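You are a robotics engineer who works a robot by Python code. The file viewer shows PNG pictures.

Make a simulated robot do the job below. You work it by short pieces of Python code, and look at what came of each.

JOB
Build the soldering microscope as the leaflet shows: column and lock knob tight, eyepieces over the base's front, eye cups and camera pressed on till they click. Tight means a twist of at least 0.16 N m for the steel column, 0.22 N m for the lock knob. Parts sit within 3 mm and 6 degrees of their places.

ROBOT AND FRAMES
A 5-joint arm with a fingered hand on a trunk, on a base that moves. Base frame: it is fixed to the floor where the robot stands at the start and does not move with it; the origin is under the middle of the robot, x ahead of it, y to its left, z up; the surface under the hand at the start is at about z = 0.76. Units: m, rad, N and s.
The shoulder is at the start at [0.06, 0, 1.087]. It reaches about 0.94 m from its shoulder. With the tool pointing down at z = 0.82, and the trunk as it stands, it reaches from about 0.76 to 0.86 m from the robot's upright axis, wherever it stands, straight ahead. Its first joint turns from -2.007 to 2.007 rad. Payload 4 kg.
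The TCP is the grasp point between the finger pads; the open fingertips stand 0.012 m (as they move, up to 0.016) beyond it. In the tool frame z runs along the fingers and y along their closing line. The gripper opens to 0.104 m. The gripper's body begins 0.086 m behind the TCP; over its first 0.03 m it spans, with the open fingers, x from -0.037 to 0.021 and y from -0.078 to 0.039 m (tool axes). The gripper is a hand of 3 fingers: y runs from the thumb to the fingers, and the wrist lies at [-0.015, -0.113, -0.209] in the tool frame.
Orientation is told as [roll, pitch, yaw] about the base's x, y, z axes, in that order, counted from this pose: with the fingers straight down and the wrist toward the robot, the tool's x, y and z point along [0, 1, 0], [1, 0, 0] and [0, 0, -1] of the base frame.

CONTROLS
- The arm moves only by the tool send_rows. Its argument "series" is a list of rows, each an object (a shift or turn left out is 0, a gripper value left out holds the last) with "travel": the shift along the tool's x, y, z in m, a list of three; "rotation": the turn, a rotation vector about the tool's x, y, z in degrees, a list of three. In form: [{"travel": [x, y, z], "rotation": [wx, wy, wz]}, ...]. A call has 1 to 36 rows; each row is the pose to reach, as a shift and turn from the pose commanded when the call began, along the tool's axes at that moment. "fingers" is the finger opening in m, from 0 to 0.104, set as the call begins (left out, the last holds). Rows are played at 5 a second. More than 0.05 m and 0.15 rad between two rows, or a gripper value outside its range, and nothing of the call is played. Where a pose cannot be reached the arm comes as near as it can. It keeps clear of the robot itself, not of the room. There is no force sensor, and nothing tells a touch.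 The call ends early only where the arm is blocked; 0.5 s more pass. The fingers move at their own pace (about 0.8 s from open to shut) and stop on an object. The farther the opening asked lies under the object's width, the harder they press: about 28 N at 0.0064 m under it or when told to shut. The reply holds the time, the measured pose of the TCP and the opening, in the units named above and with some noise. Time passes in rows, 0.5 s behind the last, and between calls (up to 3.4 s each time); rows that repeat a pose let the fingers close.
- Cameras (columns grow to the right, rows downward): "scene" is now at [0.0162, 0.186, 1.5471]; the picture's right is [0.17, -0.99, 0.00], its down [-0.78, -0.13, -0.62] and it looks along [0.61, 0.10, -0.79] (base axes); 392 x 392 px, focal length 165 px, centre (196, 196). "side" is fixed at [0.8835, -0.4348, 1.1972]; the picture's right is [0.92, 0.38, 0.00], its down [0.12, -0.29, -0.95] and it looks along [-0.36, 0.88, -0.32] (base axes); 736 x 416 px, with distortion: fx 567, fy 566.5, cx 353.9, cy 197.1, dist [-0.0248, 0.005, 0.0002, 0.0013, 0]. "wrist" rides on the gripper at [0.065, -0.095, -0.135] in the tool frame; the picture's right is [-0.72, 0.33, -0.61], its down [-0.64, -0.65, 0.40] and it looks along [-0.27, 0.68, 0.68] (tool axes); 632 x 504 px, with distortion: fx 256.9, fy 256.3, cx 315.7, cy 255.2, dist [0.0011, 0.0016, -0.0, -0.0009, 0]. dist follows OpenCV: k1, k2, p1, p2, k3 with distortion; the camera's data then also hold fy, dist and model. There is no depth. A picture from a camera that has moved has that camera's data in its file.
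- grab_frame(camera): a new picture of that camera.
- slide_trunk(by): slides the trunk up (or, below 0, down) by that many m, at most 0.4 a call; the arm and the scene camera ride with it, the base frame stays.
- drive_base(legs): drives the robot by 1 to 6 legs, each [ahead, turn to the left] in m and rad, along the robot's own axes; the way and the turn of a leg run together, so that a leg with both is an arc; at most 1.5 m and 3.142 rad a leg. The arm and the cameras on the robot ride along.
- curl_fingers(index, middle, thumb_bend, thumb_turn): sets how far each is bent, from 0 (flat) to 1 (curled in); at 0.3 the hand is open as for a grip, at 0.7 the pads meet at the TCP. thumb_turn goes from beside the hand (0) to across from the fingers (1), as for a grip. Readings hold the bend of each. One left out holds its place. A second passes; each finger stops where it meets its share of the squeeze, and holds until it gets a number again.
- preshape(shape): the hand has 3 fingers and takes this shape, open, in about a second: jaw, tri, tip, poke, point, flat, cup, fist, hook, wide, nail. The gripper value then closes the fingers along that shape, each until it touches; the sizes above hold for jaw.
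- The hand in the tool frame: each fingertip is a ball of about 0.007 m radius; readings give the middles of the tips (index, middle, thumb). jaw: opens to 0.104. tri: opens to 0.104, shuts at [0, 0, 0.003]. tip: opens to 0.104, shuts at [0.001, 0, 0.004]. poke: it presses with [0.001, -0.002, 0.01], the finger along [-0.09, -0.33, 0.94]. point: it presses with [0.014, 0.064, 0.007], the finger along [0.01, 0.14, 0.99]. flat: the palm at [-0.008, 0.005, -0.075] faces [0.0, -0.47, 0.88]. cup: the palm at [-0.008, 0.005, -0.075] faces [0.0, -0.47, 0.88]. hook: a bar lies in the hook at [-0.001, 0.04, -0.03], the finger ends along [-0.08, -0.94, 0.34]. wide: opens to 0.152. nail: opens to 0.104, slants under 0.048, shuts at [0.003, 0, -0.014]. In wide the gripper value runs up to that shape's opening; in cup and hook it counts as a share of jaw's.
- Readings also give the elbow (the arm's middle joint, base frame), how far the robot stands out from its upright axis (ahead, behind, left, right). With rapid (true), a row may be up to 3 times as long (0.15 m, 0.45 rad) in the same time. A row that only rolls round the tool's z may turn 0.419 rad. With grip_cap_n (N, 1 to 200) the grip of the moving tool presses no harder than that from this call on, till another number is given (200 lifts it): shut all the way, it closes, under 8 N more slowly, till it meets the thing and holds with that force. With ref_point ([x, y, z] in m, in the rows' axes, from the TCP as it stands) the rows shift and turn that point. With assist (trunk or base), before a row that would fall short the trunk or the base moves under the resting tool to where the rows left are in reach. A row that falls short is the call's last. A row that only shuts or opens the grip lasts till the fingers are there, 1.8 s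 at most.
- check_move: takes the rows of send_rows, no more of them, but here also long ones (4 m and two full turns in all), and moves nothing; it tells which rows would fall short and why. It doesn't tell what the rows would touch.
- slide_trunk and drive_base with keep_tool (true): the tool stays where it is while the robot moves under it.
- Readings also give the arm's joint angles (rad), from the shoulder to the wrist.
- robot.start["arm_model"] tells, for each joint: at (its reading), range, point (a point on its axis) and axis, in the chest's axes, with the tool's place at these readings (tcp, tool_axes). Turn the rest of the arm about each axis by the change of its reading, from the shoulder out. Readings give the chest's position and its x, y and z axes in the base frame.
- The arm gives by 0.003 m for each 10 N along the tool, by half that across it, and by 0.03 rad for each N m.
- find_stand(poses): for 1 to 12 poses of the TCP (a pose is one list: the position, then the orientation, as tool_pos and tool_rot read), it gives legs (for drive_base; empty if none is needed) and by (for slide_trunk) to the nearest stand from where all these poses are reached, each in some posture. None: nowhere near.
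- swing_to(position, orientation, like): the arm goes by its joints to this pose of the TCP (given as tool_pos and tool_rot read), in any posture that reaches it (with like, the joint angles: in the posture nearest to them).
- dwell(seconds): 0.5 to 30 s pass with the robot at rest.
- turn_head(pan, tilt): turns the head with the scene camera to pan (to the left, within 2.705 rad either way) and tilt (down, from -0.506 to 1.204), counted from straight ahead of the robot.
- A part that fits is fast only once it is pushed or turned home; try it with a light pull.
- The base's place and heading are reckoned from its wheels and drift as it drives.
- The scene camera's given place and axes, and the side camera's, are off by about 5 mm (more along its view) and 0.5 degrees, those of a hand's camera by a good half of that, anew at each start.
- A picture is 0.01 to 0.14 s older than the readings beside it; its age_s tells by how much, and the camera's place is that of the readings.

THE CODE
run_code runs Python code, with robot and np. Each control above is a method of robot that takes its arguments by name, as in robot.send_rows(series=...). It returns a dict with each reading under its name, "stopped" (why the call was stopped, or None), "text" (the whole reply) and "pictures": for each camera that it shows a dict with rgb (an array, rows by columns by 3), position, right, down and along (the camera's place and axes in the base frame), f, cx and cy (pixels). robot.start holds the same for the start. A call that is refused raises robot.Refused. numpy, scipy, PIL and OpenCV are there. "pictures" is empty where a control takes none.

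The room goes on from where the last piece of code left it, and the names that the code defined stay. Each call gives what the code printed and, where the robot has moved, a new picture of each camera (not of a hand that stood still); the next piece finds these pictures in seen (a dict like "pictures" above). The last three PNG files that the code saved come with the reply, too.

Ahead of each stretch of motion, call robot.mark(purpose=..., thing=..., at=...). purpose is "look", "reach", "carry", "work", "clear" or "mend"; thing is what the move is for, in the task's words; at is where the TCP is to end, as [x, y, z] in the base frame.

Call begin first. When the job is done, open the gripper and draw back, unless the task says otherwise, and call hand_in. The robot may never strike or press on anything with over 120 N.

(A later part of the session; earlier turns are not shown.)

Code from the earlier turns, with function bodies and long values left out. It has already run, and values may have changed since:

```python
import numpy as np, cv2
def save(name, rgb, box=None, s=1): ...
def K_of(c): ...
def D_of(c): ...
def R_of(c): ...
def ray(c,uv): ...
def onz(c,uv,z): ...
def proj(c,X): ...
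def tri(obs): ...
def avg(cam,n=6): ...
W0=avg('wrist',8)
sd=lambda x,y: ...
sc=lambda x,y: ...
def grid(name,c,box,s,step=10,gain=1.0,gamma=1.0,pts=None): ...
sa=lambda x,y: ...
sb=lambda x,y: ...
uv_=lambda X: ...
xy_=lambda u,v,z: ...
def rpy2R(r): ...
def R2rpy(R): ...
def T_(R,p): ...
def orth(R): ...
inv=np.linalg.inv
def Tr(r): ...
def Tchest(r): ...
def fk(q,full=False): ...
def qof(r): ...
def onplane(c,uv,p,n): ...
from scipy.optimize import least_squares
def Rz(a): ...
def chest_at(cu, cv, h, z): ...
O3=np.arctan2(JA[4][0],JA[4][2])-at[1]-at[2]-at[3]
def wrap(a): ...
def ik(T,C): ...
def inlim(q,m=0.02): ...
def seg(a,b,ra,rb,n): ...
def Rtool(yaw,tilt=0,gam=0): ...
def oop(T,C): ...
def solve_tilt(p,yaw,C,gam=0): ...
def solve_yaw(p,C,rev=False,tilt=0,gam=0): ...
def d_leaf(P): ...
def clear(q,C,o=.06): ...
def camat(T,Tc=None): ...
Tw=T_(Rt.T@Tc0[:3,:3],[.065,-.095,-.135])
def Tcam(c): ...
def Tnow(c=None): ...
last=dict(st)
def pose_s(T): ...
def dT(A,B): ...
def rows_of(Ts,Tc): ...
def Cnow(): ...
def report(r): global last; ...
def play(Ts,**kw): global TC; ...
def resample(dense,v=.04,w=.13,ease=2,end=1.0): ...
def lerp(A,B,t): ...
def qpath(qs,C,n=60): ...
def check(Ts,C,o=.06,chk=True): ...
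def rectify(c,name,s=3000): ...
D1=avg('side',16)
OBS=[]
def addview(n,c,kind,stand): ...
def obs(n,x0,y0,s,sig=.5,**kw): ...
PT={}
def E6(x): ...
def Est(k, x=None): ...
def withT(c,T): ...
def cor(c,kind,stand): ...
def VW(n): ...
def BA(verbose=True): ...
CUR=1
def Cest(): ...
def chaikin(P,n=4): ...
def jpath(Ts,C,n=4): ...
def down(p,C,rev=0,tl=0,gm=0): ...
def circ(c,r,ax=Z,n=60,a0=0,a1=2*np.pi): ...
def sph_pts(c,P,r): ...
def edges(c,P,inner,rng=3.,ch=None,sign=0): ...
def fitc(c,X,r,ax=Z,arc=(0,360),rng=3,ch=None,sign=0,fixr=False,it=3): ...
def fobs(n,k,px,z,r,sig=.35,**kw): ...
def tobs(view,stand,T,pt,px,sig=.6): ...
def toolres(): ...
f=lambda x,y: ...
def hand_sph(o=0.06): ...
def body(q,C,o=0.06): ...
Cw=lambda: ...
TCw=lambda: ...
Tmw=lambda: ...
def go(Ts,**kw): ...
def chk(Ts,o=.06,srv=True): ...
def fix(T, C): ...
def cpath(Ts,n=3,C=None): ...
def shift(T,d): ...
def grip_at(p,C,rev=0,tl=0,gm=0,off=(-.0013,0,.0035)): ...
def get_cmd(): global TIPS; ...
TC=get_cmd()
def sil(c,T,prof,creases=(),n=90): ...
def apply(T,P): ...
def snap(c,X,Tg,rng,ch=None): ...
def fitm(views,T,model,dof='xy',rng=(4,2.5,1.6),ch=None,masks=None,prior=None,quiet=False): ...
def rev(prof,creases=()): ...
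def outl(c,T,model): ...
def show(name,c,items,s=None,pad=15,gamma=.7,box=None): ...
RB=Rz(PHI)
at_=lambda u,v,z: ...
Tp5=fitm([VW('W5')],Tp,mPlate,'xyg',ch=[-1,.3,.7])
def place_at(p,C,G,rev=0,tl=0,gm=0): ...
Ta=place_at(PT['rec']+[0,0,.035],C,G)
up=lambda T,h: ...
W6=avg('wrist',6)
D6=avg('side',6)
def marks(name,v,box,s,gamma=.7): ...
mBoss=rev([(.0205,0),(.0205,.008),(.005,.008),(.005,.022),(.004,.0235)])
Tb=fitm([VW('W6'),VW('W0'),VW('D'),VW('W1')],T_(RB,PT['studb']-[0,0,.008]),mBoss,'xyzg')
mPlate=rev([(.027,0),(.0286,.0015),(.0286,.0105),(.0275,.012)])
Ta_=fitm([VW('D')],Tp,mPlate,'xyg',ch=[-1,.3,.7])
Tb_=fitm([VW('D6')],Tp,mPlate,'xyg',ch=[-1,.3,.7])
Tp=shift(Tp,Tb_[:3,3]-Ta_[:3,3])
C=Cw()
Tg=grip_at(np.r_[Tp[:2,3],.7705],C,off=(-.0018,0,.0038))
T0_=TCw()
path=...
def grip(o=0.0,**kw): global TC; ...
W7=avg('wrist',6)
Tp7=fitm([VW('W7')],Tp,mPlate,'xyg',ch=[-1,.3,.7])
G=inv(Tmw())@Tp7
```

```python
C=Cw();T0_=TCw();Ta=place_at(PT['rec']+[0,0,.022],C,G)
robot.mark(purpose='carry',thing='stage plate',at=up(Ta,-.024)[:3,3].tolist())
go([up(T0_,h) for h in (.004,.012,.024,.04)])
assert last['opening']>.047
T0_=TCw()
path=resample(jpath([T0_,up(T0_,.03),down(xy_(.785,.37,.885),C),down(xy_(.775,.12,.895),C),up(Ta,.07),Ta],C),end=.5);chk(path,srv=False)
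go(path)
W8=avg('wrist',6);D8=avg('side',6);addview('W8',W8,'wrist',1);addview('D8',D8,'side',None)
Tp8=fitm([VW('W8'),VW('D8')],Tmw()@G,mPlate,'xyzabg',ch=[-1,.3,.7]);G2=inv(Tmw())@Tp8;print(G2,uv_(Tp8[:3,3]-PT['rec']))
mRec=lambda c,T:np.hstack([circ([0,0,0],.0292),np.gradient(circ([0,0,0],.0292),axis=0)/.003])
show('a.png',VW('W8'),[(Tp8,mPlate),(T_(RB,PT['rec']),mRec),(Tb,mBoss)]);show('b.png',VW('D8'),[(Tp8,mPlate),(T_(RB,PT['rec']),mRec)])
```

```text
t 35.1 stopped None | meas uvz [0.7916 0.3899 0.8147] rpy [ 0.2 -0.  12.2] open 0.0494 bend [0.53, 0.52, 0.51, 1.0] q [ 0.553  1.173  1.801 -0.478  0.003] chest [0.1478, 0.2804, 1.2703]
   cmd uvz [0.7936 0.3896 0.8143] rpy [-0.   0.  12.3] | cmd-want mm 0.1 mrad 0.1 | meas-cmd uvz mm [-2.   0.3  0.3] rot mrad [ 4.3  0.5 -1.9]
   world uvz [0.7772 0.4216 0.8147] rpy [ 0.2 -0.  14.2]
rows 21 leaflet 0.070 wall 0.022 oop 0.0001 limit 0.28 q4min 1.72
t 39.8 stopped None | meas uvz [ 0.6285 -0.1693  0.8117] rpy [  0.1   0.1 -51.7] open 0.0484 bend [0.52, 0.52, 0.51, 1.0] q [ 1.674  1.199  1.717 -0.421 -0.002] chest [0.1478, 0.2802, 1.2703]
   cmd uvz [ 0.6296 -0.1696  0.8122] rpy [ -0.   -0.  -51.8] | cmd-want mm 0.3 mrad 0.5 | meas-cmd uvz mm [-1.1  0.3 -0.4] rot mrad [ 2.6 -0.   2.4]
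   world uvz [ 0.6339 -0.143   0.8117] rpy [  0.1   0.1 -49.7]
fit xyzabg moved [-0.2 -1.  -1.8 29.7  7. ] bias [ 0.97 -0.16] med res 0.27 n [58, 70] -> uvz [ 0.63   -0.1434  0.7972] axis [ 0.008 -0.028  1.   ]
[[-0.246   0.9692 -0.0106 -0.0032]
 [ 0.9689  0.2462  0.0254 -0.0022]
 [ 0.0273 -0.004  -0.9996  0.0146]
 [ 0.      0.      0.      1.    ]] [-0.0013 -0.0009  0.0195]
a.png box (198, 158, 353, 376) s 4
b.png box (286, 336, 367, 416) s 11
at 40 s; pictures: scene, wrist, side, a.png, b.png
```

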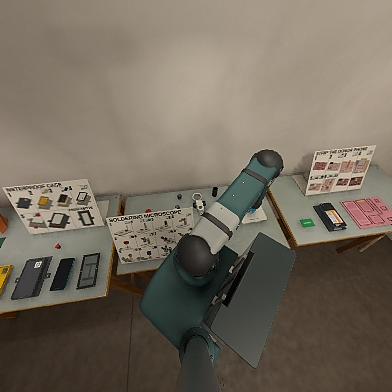

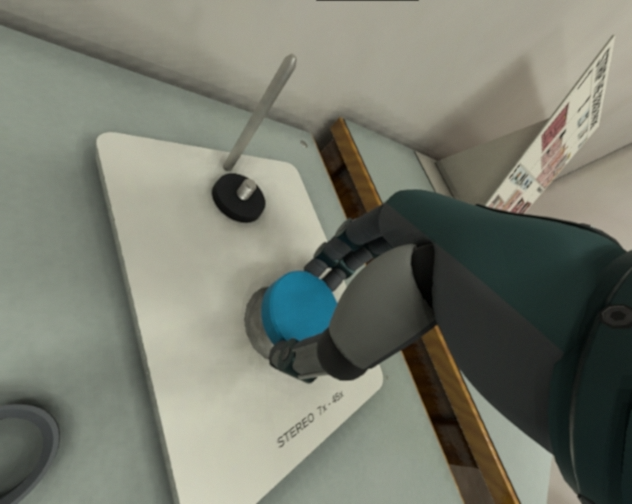

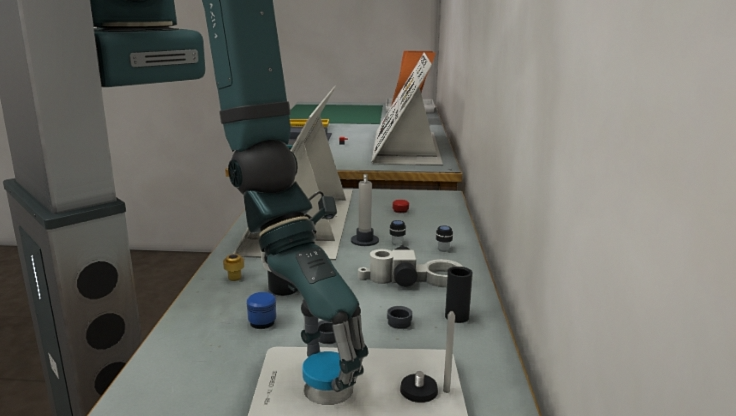

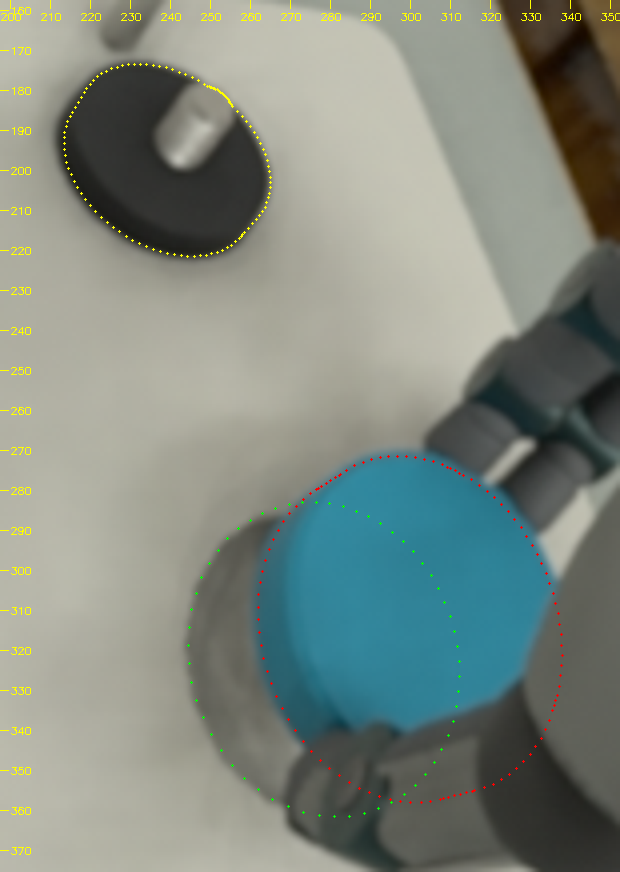

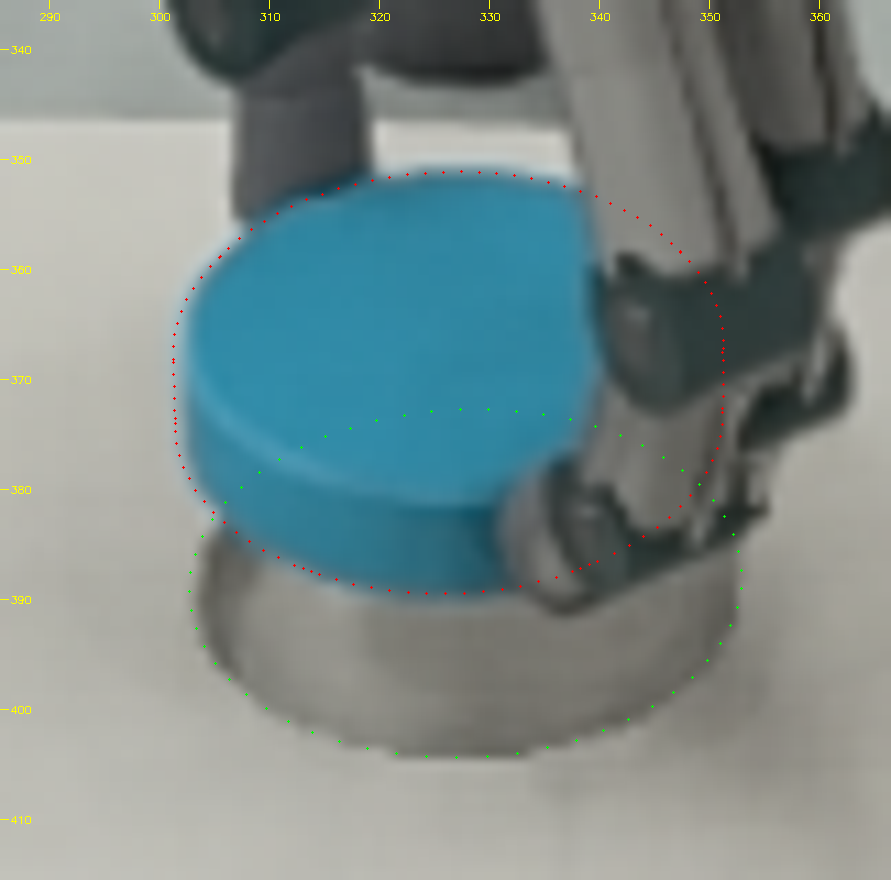

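```python
LUM=[.3,.59,.11]
mPlate=rev([(.027,0),(.028,.001),(.028,.011),(.027,.012)])
Tp8=fitm([VW('W8'),VW('D8')],Tp8,mPlate,'xyzg',ch=LUM);d=PT['rec']-Tp8[:3,3];print(uv_(d))
d=(d+xy_(.0010,.0007,0))/2;d[2]=0
T0_=TCw();T1=shift(T0_,d+[0,0,.7898-Tmw()[2,3]])
C=Cw();go([fix(lerp(T0_,T1,t),C) for t in (.2,.45,.7,.88,.97,1)])
W9=avg('wrist',4);D9=avg('side',4);addview('W9',W9,'wrist',1);addview('D9',D9,'side',None)
Tp9=fitm([VW('W9'),VW('D9')],Tmw()@G2,mPlate,'xyzg',ch=LUM);print(uv_(Tp9[:3,3]-PT['rec']))
show('a.png',VW('W9'),[(Tp9,mPlate),(T_(RB,PT['rec']),mRec)]);show('b.png',VW('D9'),[(Tp9,mPlate),(T_(RB,PT['rec']),mRec)])
```

```text
fit xyzg moved [ 0.8 -0.1  0.2] bias [0.54 0.44] med res 0.15 n [24, 93] -> uvz [ 0.6308 -0.1435  0.7973] axis [ 0.008 -0.028  1.   ]
[ 0.0006  0.001  -0.0197]
t 41.2 stopped None | meas uvz [ 0.629  -0.1682  0.7915] rpy [  0.1  -0.  -51.8] open 0.0486 bend [0.52, 0.52, 0.51, 1.0] q [ 1.67   1.258  1.672 -0.435  0.   ] chest [0.1477, 0.2803, 1.2703]
   cmd uvz [ 0.6304 -0.1687  0.7904] rpy [ -0.    0.  -51.7] | cmd-want mm 0.2 mrad 0.5 | meas-cmd uvz mm [-1.4  0.5  1.1] rot mrad [ 1.2 -2.  -1.2]
   world uvz [ 0.6343 -0.1419  0.7915] rpy [  0.1  -0.  -49.8]
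fit xyzg moved [ 1.3 -0.5 -0.1] bias [0.14 0.33] med res 0.15 n [39, 82] -> uvz [ 0.6317 -0.1428  0.7768] axis [ 0.007 -0.028  1.   ]
[ 0.0004 -0.0003 -0.0009]
a.png box (244, 255, 352, 372) s 7
b.png box (287, 350, 367, 416) s 11
at 41 s; pictures: scene, wrist, side, a.png, b.png
```

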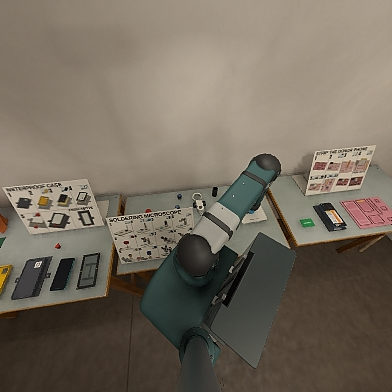

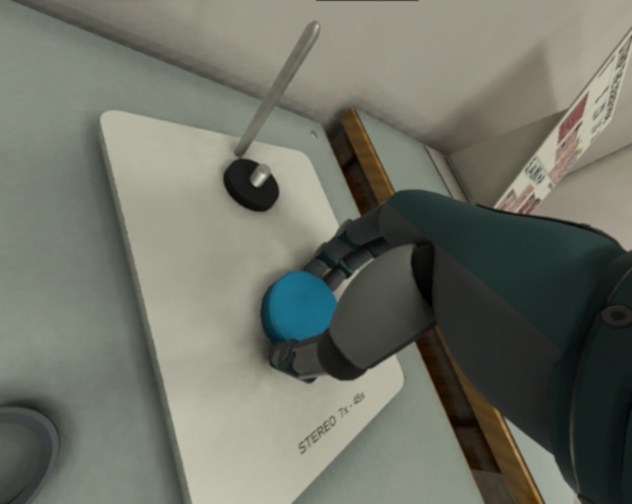

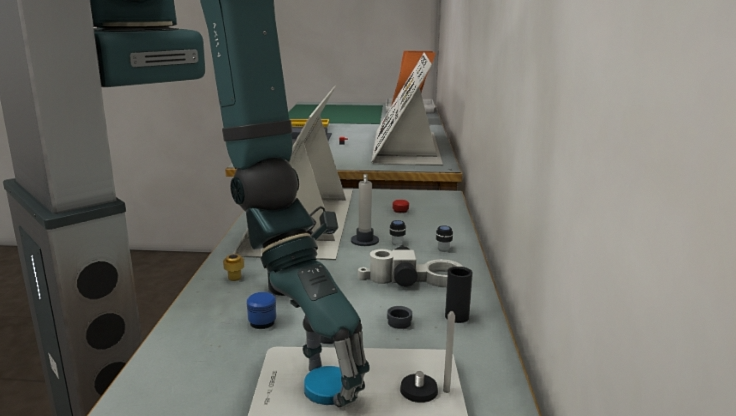

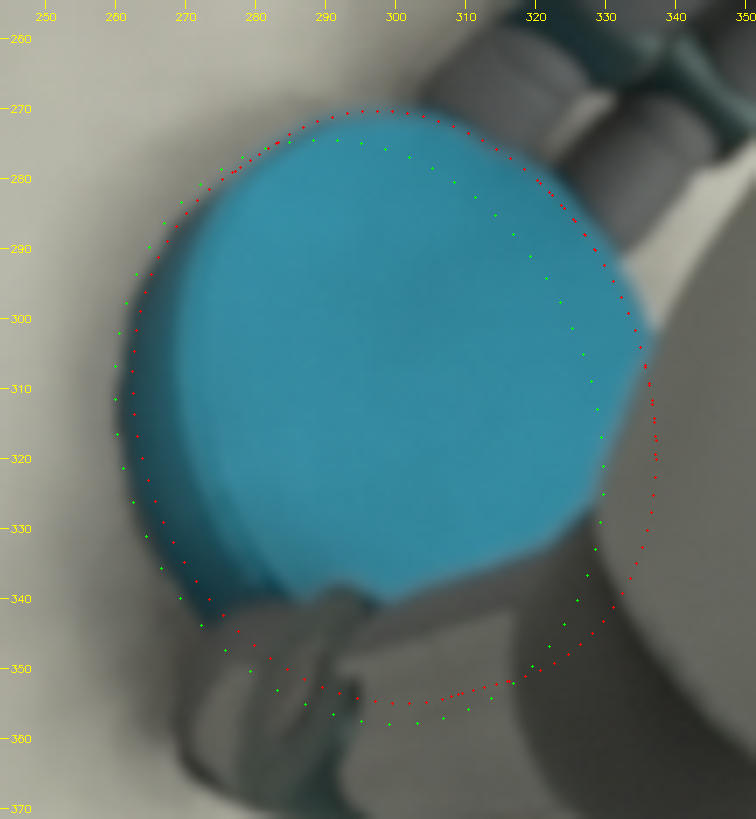

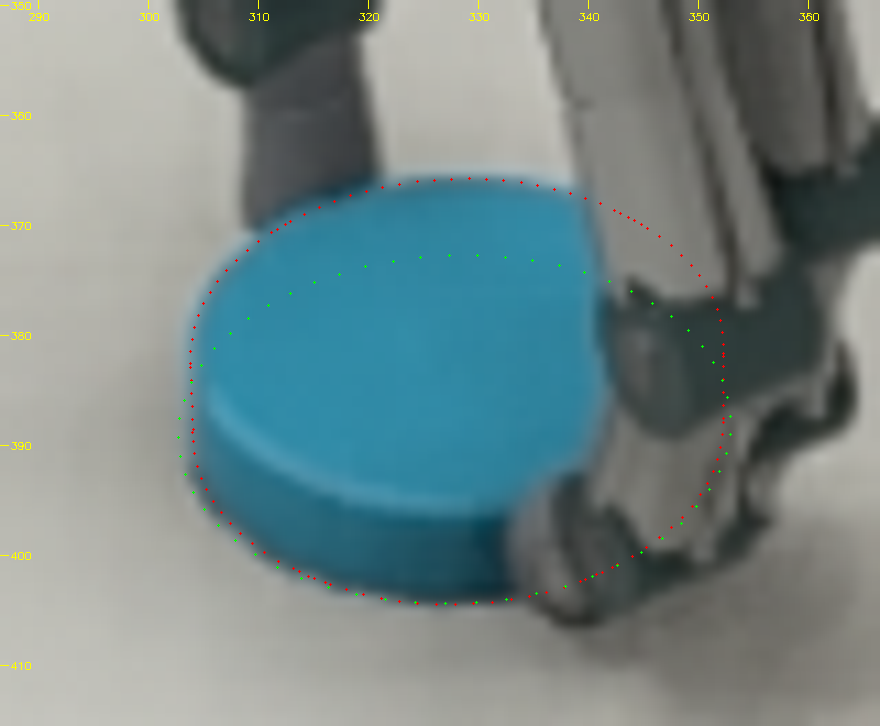

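```python
T0_=TCw();go([up(T0_,-.0012),up(T0_,-.0022)])
robot.mark(purpose='clear',thing='stage plate',at=up(T0_,.05)[:3,3].tolist())
grip(.068)
W10=avg('wrist',4);D10=avg('side',4);addview('W10',W10,'wrist',1);addview('D10',D10,'side',None)
Tp10=fitm([VW('W10'),VW('D10')],T_(RB,PT['rec']-[0,0,.005]),rev([(.028,.005),(.028,.011),(.027,.012)]),'xyzabg',ch=LUM)
show('a.png',VW('D10'),[(Tp10,mPlate),(T_(RB,PT['rec']),mRec)])
mFoot=rev([(.0275,0),(.0275,.003),(.016,.003),(.016,.021),(.012,.021),(.012,.120),(.011,.121),(.004,.121),(.004,.136)])
Tcol=fitm([VW('D')],at_(.647,.348,.7602),mFoot,'xyg',ch=LUM);show('b.png',VW('D'),[(Tcol,mFoot)])
```

```text
t 41.8 stopped None | meas uvz [ 0.6292 -0.1691  0.7892] rpy [  0.1  -0.  -51.7] open 0.0485 bend [0.53, 0.52, 0.51, 1.0] q [ 1.672  1.262  1.669 -0.436  0.   ] chest [0.1476, 0.2803, 1.2704]
   cmd uvz [ 0.6303 -0.1687  0.7881] rpy [ -0.   -0.  -51.7] | cmd-want mm 0.1 mrad 0.5 | meas-cmd uvz mm [-1.1 -0.4  1.1] rot mrad [ 0.5 -1.3  0.4]
   world uvz [ 0.6346 -0.1429  0.7892] rpy [  0.1  -0.  -49.7]
t 43.1 stopped None | meas uvz [ 0.6292 -0.1692  0.7894] rpy [  0.   -0.1 -51.8] open 0.0704 bend [0.43, 0.41, 0.44, 0.99] q [ 1.67   1.264  1.669 -0.438  0.   ] chest [0.1477, 0.2804, 1.2703]
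   tips [[0.0052, 0.0423, 0.0042], [-0.0108, 0.0451, 0.0044], [0.0006, -0.0411, 0.0033]]
fit xyzabg moved [ -0.6   0.6   0.2  31.6 -60.3] bias [ 0.75 -0.23] med res 0.19 n [65, 89] -> uvz [ 0.6307 -0.1419  0.7728] axis [-0.06  -0.032  0.998]
a.png box (287, 353, 367, 416) s 11
fit xyg moved [0.7 1. ] bias [0.06] med res 0.15 n [350] -> uvz [0.6477 0.349  0.7602] axis [0. 0. 1.]
b.png box (335, 158, 393, 260) s 8
at 43 s; pictures: scene, wrist, side, a.png, b.png
```

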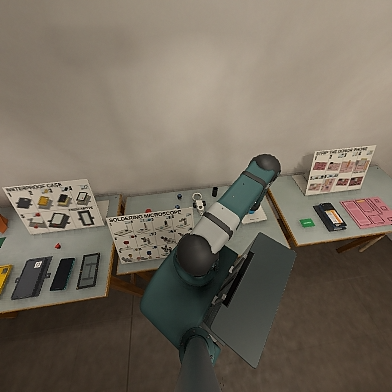

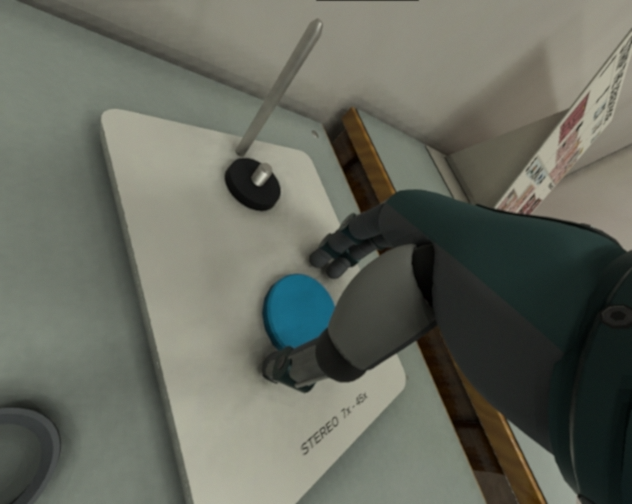

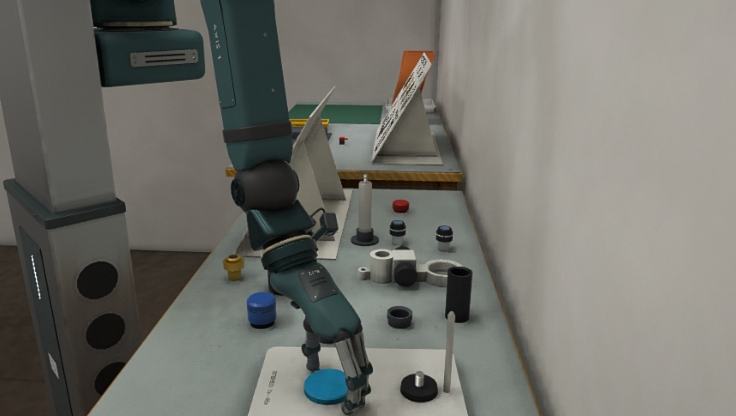

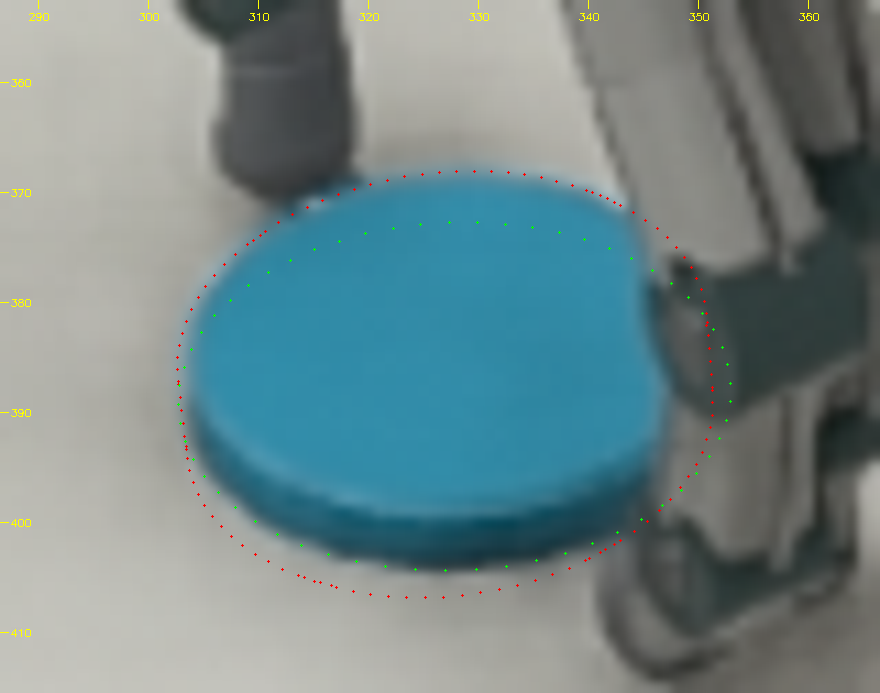

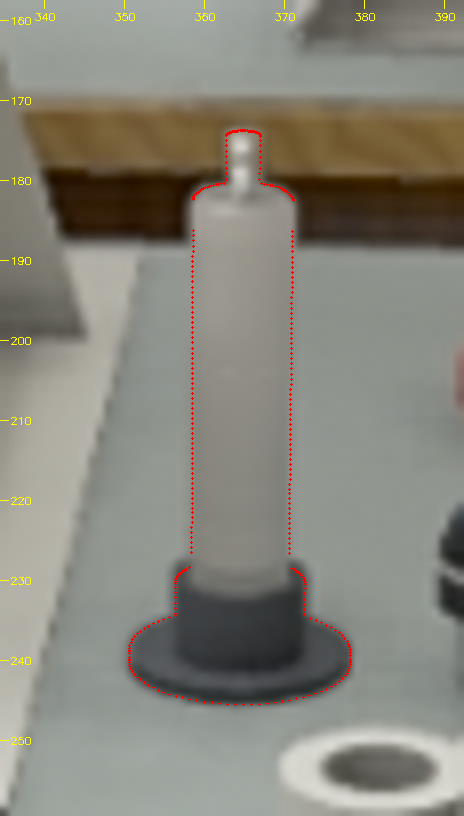

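```python
C=Cw();pc=np.r_[Tcol[:2,3],.881-.010]
Tg=grip_at(pc,C,1,-.3,0,off=(-.002,-.002,.0035));qg=ik(Tg,C)[0];print(pose_s(Tg),qg,clear(qg,C,.05))
T0_=TCw();q0=ik(T0_,C)[0]
Tpre=shift(Tg,[0,0,.05])
qa=ik(up(T0_,.07),C)[0];qb=ik(up(Tg,.13),C)[0]
def qvert(u,v,z,roll,C,alpha=0):
    q=ik(down(xy_(u,v,z),C),C)[0]
    def f(x):
        qq=np.r_[x[:3],np.pi-alpha-O3-x[1]-x[2],roll];return (C@fk(qq))[:3,3]-xy_(u,v,z)
    x=least_squares(f,q[:3]).x;return np.r_[x,np.pi-alpha-O3-x[1]-x[2],roll]
qm=qvert(.665,.10,.97,qg[4]*.55,C,-.05)
path=resample(jpath([q0,qa,qm,qb,ik(Tpre,C)[0]],C),w=.14,end=.7);chk(path,.06)
print(np.round([uv_(T[:3,3]) for T in path],3).tolist())
c=withT(W0,Tpre@Tw);print(proj(c,[pc+[0,0,.025],pc+[0,0,.01],Tcol[:3,3]]))
```

```text
uvz [0.6475 0.3455 0.8738] rpy [ -17.2    0.  -148.5] [0.6263 1.1365 1.5452 1.1627 2.6668] (np.float64(0.05436451615061275), np.float64(0.059141827284521796))
rows 21 leaflet 0.040 wall 0.053 oop 0.0002 limit 0.28 q4min 1.61
every row is in reach
[[0.636, -0.143, 0.801], [0.637, -0.143, 0.827], [0.647, -0.12, 0.854], [0.656, -0.093, 0.87], [0.664, -0.066, 0.884], [0.67, -0.04, 0.896], [0.674, -0.013, 0.909], [0.677, 0.013, 0.921], [0.68, 0.041, 0.932], [0.682, 0.07, 0.942], [0.683, 0.1, 0.951], [0.684, 0.132, 0.959], [0.684, 0.166, 0.966], [0.682, 0.202, 0.972], [0.679, 0.24, 0.977], [0.673, 0.275, 0.982], [0.664, 0.308, 0.985], [0.653, 0.337, 0.981], [0.649, 0.346, 0.954], [0.648, 0.346, 0.934], [0.648, 0.345, 0.924]]
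[[279.6205 313.2547]
 [265.6214 314.5775]
 [185.3344 322.1751]]
at 43 s; pictures: scene, wrist, side
```

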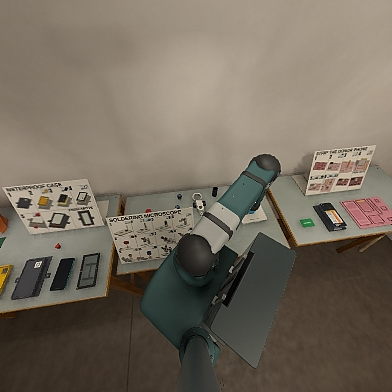

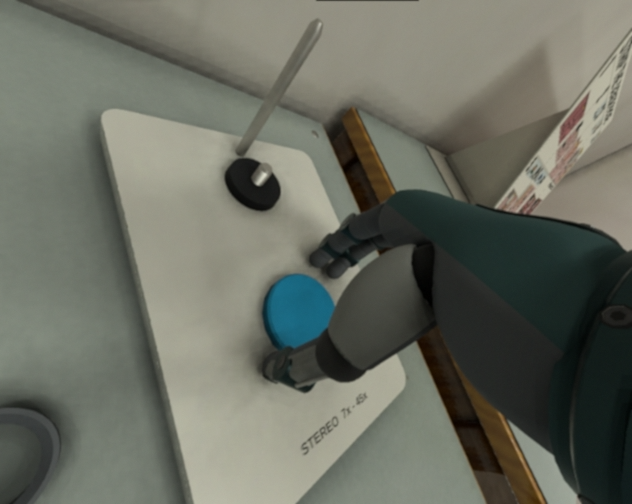

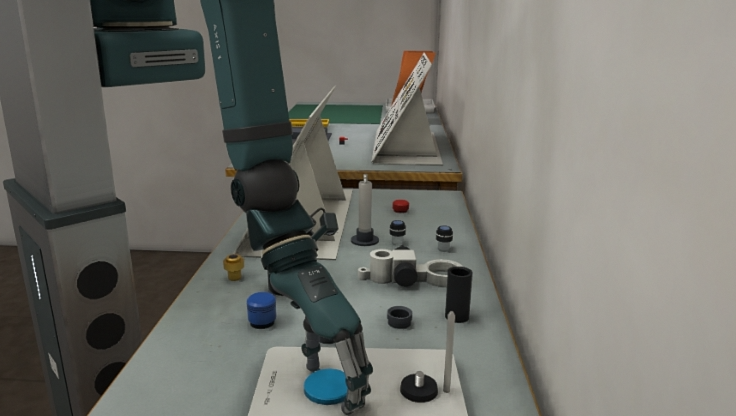

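```python
robot.mark(purpose='reach',thing='column',at=Tg[:3,3].tolist())
go(path,fingers=.055)
def snapviews(k,n=5,scene=False):
    addview('W%s'%k,avg('wrist',n),'wrist',CUR);addview('D%s'%k,avg('side',n),'side',None)
    if scene: addview('S%s'%k,avg('scene',n),'scene',CUR)
    return VW('W%s'%k),VW('D%s'%k)
w,d=snapviews(11)
grid('a.png',w,(0,60,440,504),2.7,10,gamma=.7,pts=[(proj(w,list(PT.values())),(255,0,0)),(outl(w,Tcol,mFoot),(0,255,0))])
mPtop=rev([(.028,.006),(.028,.011),(.027,.012)])
Tp=fitm([d],T_(RB,PT['rec']-[0,0,.006]),mPtop,'xzg',ch=LUM);show('b.png',d,[(Tp,mPtop)])
```

```text
t 47.8 stopped None | meas uvz [0.6571 0.3186 0.9224] rpy [ -17.3    0.  -150.2] open 0.054 bend [0.49, 0.49, 0.49, 1.0] q [0.627 1.012 1.618 1.213 2.662] chest [0.1477, 0.2802, 1.2703]
   cmd uvz [0.6595 0.3184 0.9239] rpy [ -17.2    0.  -150.5] | cmd-want mm 0.2 mrad 0.4 | meas-cmd uvz mm [-2.4  0.2 -1.5] rot mrad [0.9 0.3 5.1]
   world uvz [0.6454 0.3456 0.9224] rpy [ -17.3    0.  -148.2]
fit xzg moved [ 0.8 -0. ] bias [0.97] med res 0.07 n [104] -> uvz [ 0.6321 -0.1425  0.7716] axis [0. 0. 1.]
b.png box (289, 354, 367, 416) s 11
at 48 s; pictures: scene, wrist, side, a.png, b.png
```

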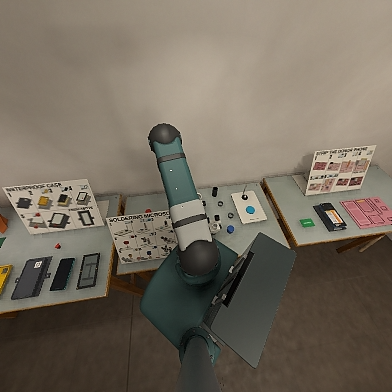

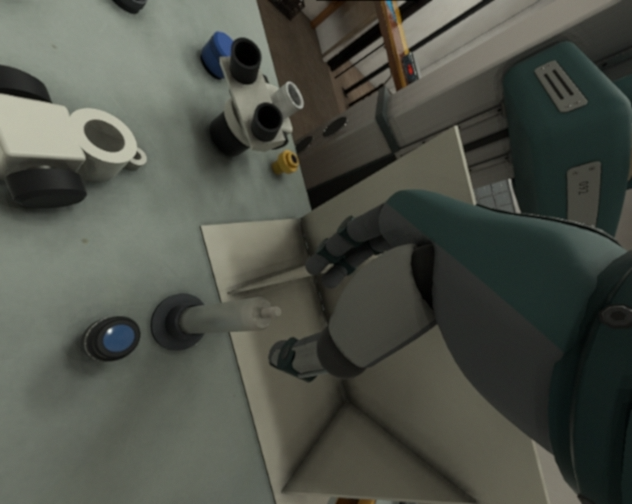

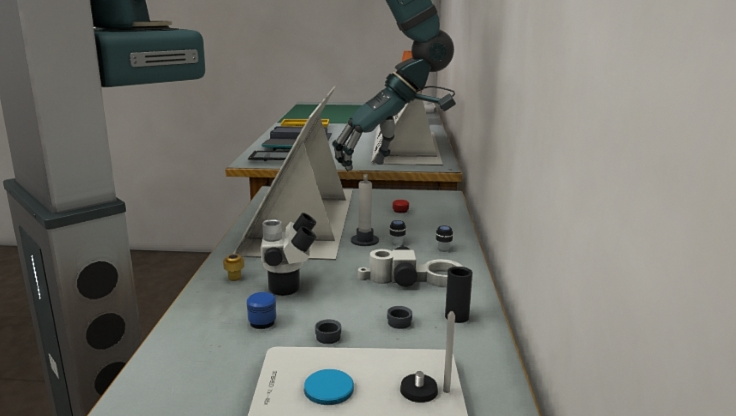

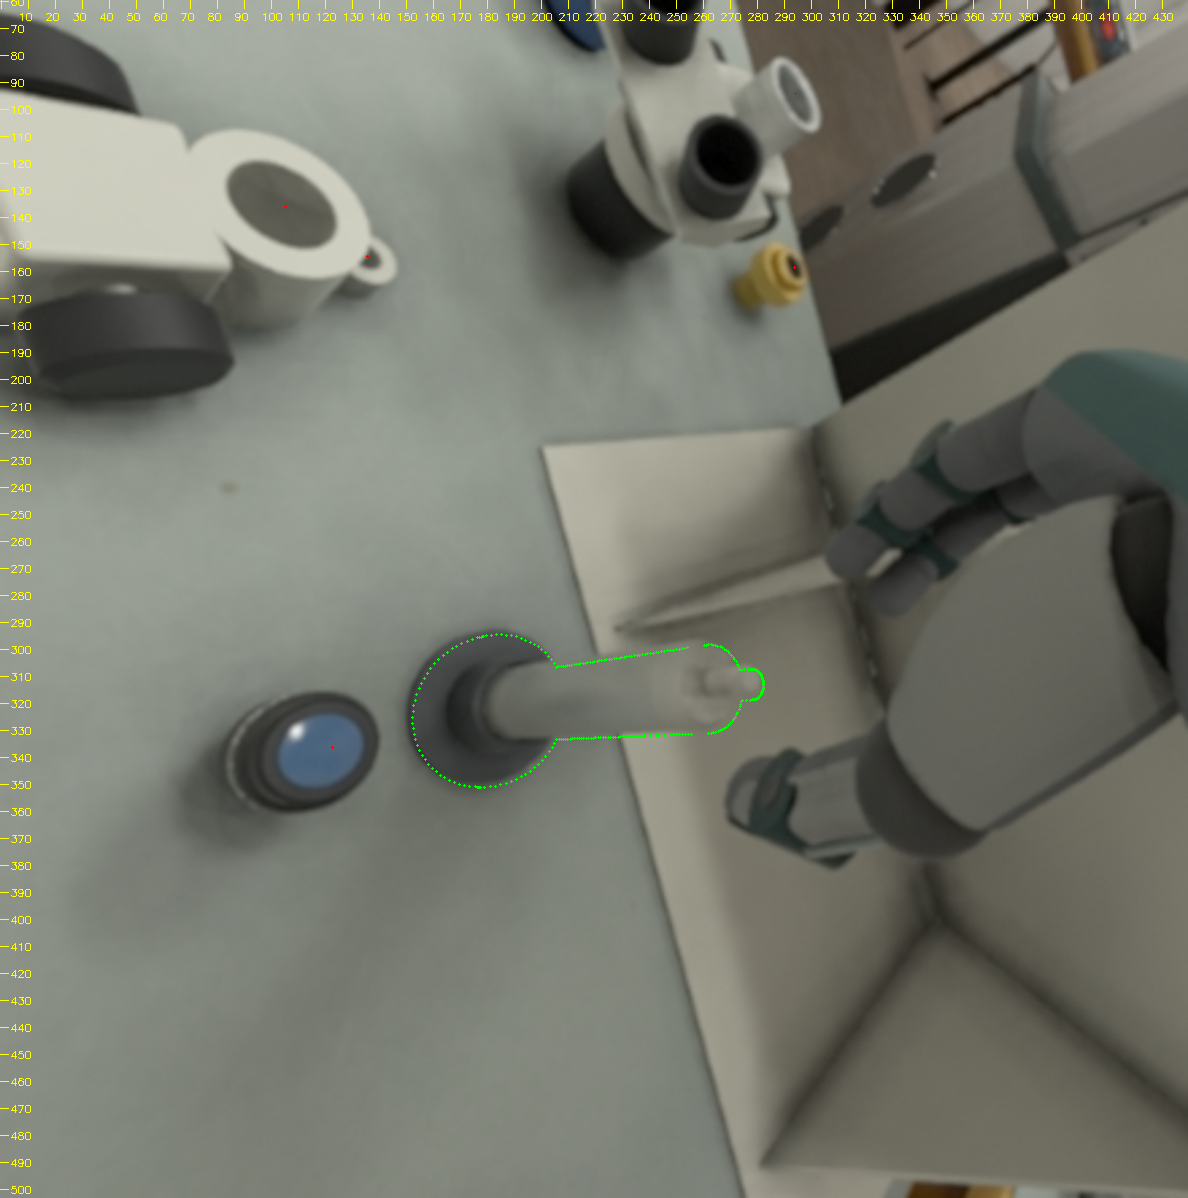

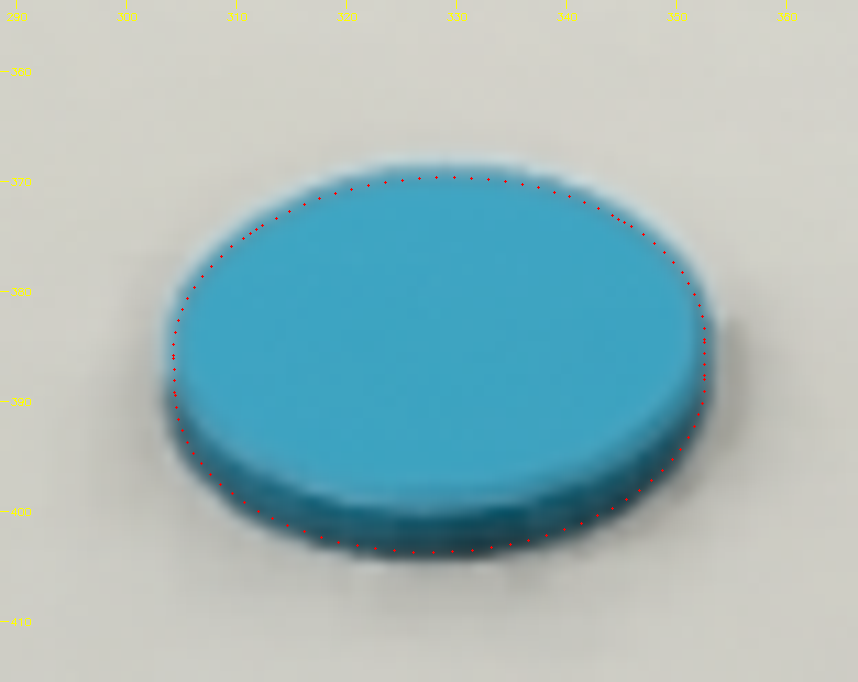

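```python
obs('W11',0,60,2.7,gold=(795,268),eye=(372,257))
OBS[:]=[o for o in OBS if o[:2]!=('W4','red')]
obs('W11',0,60,2.7,port=(797,94),ep1=(320,750),bore=(282,204))
BA(False)
for v in ('W11','W1','D'): fobs(v,'bore',proj(VW(v),PT['bore']),PT['bore'][2],.0125,rng=2,ch=LUM,sign=1)
for v in ('W11','W3'): fobs(v,'ep1',proj(VW(v),PT['ep1']),PT['ep1'][2],.0085,rng=3,ch=[-.3,0,1],sign=-1)
for v in ('W3','W4'): fobs(v,'ep2',proj(VW(v),PT['ep2']),PT['ep2'][2],.0085,rng=3,ch=[-.3,0,1],sign=-1)
BA()
w=VW('W11');Tcol=fitm([w,VW('D')],Tcol,mFoot,'xyzg');show('a.png',w,[(Tcol,mFoot)],gamma=.9)
Tcol2=fitm([w,VW('D')],shift(Tcol,[0,0,.1]),rev([(.012,-.075),(.012,.02),(.011,.021),(.004,.021),(.004,.036)]),'xyzg')
grid('b.png',w,(180,20,320,190),6,10,gamma=.6)
```

```text
wrist [ 0.3  0.9  3.8 -0.3 -1.4  0.3] +- [0.6 0.5 0.5 1.6 1.9 1. ]
side [ 2.1  1.5 -2.4  3.6 -1.8  0.2] +- [1.9 1.9 2.4 2.1 2.1 2.4]
scene [-3.1  0.3 -2.2 -5.6  4.9 -2.5] +- [3.1 3.1 3.3 3.1 3.  3.2]
stand 1 [-11.4   9.1  35.5] +- [0.8 1.2 1.9]
W11 bore px [104.86 135.66] moved [0.8 0.3] r 12.42 res 0.01
W1 bore px [293.2  339.42] moved [-0.1 -0.4] r 11.84 res 0.04
D bore px [381.91 253.55] moved [-0.1  0.1] r 12.24 res 0.01
W11 ep1 px [118.92 337.48] moved [0.1 0.2] r 9.09 res 0.02
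W3 ep1 px [292.07 485.1 ] moved [-0.4  0.3] r 9.16 res 0.01
W3 ep2 px [354.67 412.88] moved [-0.3  0.7] r 9.05 res 0.01
W4 ep2 px [450.25 395.21] moved [ 0.4 -1.8] r 9.19 res 0.02
D rms 0.35 []
W0 rms 0.42 []
W1 rms 0.28 []
S0 rms 0.21 []
W3 rms 0.55 [('ep2', [0.3, -1.2])]
S3 rms 0.26 []
W4 rms 0.54 []
W6 rms 0.40 []
W11 rms 0.22 []
wrist [ 0.2  1.3  3.8  0.9 -0.7  0.7] +- [0.6 0.5 0.5 1.6 1.9 1. ]
side [ 2.2  1.9 -3.5  4.3 -1.5  0.1] +- [1.9 1.9 2.4 2.1 2.1 2.4]
scene [-3.   0.  -3.2 -5.8  4.7 -2.2] +- [3.  3.1 3.3 3.1 3.  3.2]
stand 1 [-10.9   9.6  35. ] +- [0.7 1.2 1.8]
bore [0.6866 0.1854 0.805 ] [0.7 0.6 0.8]
cam [0.5153 0.0262 0.7978] [1.1 1.5 1.3]
cup1 [ 0.6158 -0.0055  0.7762] [0.6 0.7 0.9]
cup2 [0.7155 0.0404 0.7762] [0.8 0.8 1. ]
ep1 [0.713  0.3366 0.8039] [1.  0.8 0.7]
ep2 [0.8018 0.3147 0.804 ] [1.1 0.9 0.7]
eye [0.6538 0.1834 0.777 ] [0.7 0.7 1. ]
gold [0.4355 0.1657 0.8011] [0.5 0.5 1. ]
port [0.5123 0.1317 0.8768] [0.5 0.5 0.8]
rec [ 0.6323 -0.1426  0.777 ] [0.7 0.7 1.1]
red [0.7207 0.531  0.78  ] [1.5 1.1 1.7]
ring [0.7892 0.1913 0.7798] [1.3 2.2 1.5]
rod [ 0.77   -0.137   0.8791] [1.1 0.8 0.9]
rodb [ 0.77   -0.1374  0.7777] [1.  0.8 1. ]
screw [ 0.8473 -0.273   0.7595] [2.  1.2 1.3]
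sleeve [0.8026 0.0637 0.8334] [1.  1.1 1.1]
sp1 [0.7688 0.0315 0.7594] [0.9 1.1 1. ]
sp2 [ 0.7131 -0.0035  0.7594] [0.8 0.9 1.1]
stud [ 0.7377 -0.1386  0.7997] [0.9 0.7 1. ]
studb [ 0.7377 -0.1388  0.7851] [0.9 0.7 1. ]
fit xyzg moved [ 1.8 -1.5  0. ] bias [0.31 0.07] med res 0.28 n [250, 338] -> uvz [0.6495 0.3475 0.7602] axis [0. 0. 1.]
a.png box (135, 278, 295, 365) s 5
fit xyzg moved [-0.6  0.2 -1. ] bias [0.43 0.43] med res 0.25 n [226, 278] -> uvz [0.6489 0.3477 0.8592] axis [0. 0. 1.]
at 48 s; pictures: a.png, b.png
```

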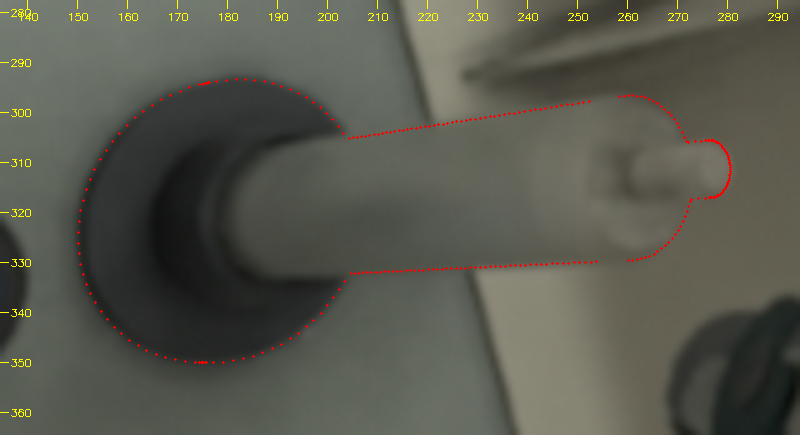

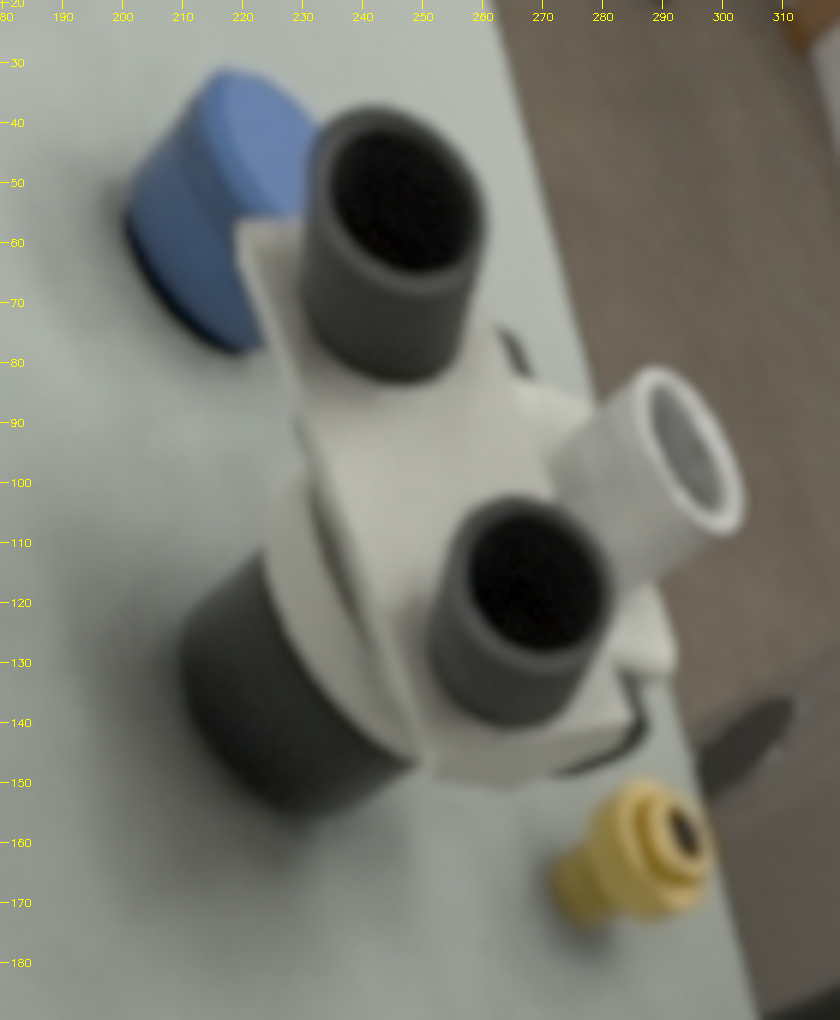

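```python
C=Cw();pc=xy_(.6492,.3476,.8705)
Tg=grip_at(pc,C,1,-.3,0,off=(-.0022,-.0015,.0035));BIAS=xy_(-.0018,0,-.0005)
Tg2=shift(Tg,-BIAS)
path=resample(cpath([TCw(),up(Tg2,.025),Tg2]),v=.02,end=.7);chk(path,.055)
go(path);print('want',pose_s(Tg),'col in tool',(inv(Tmw())@np.r_[pc,1])[:3])
w,d=snapviews(12)
mCol=rev([(.011,0),(.012,.001),(.012,.117),(.011,.118),(.004,.118),(.004,.132),(.003,.133)])
Tc=at_(.6492,.3476,.7622)
show('a.png',w,[(Tc,mCol)],pad=40,gamma=.9);show('b.png',d,[(Tc,mCol)],pad=30)
```

```text
rows 5 leaflet 0.056 wall 0.056 oop 0.0000 limit 0.34 q4min 1.53
every row is in reach
t 49.1 stopped None | meas uvz [0.6607 0.3161 0.8738] rpy [ -17.3    0.1 -150.7] open 0.054 bend [0.49, 0.49, 0.49, 1.0] q [0.634 1.143 1.534 1.168 2.663] chest [0.1477, 0.2804, 1.2703]
   cmd uvz [0.6625 0.3164 0.8736] rpy [ -17.2   -0.  -150.8] | cmd-want mm 0.2 mrad 0.3 | meas-cmd uvz mm [-1.8 -0.4  0.2] rot mrad [ 2.2 -1.3  2.5]
   world uvz [0.6497 0.3437 0.8738] rpy [ -17.3    0.1 -148.7]
want uvz [0.6495 0.3441 0.8732] rpy [ -17.2    0.  -148.8] col in tool [-0.0025 -0.0016  0.0042]
a.png box (161, 251, 379, 372) s 4
b.png box (328, 144, 401, 271) s 7
at 49 s; pictures: scene, wrist, side, a.png, b.png
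```

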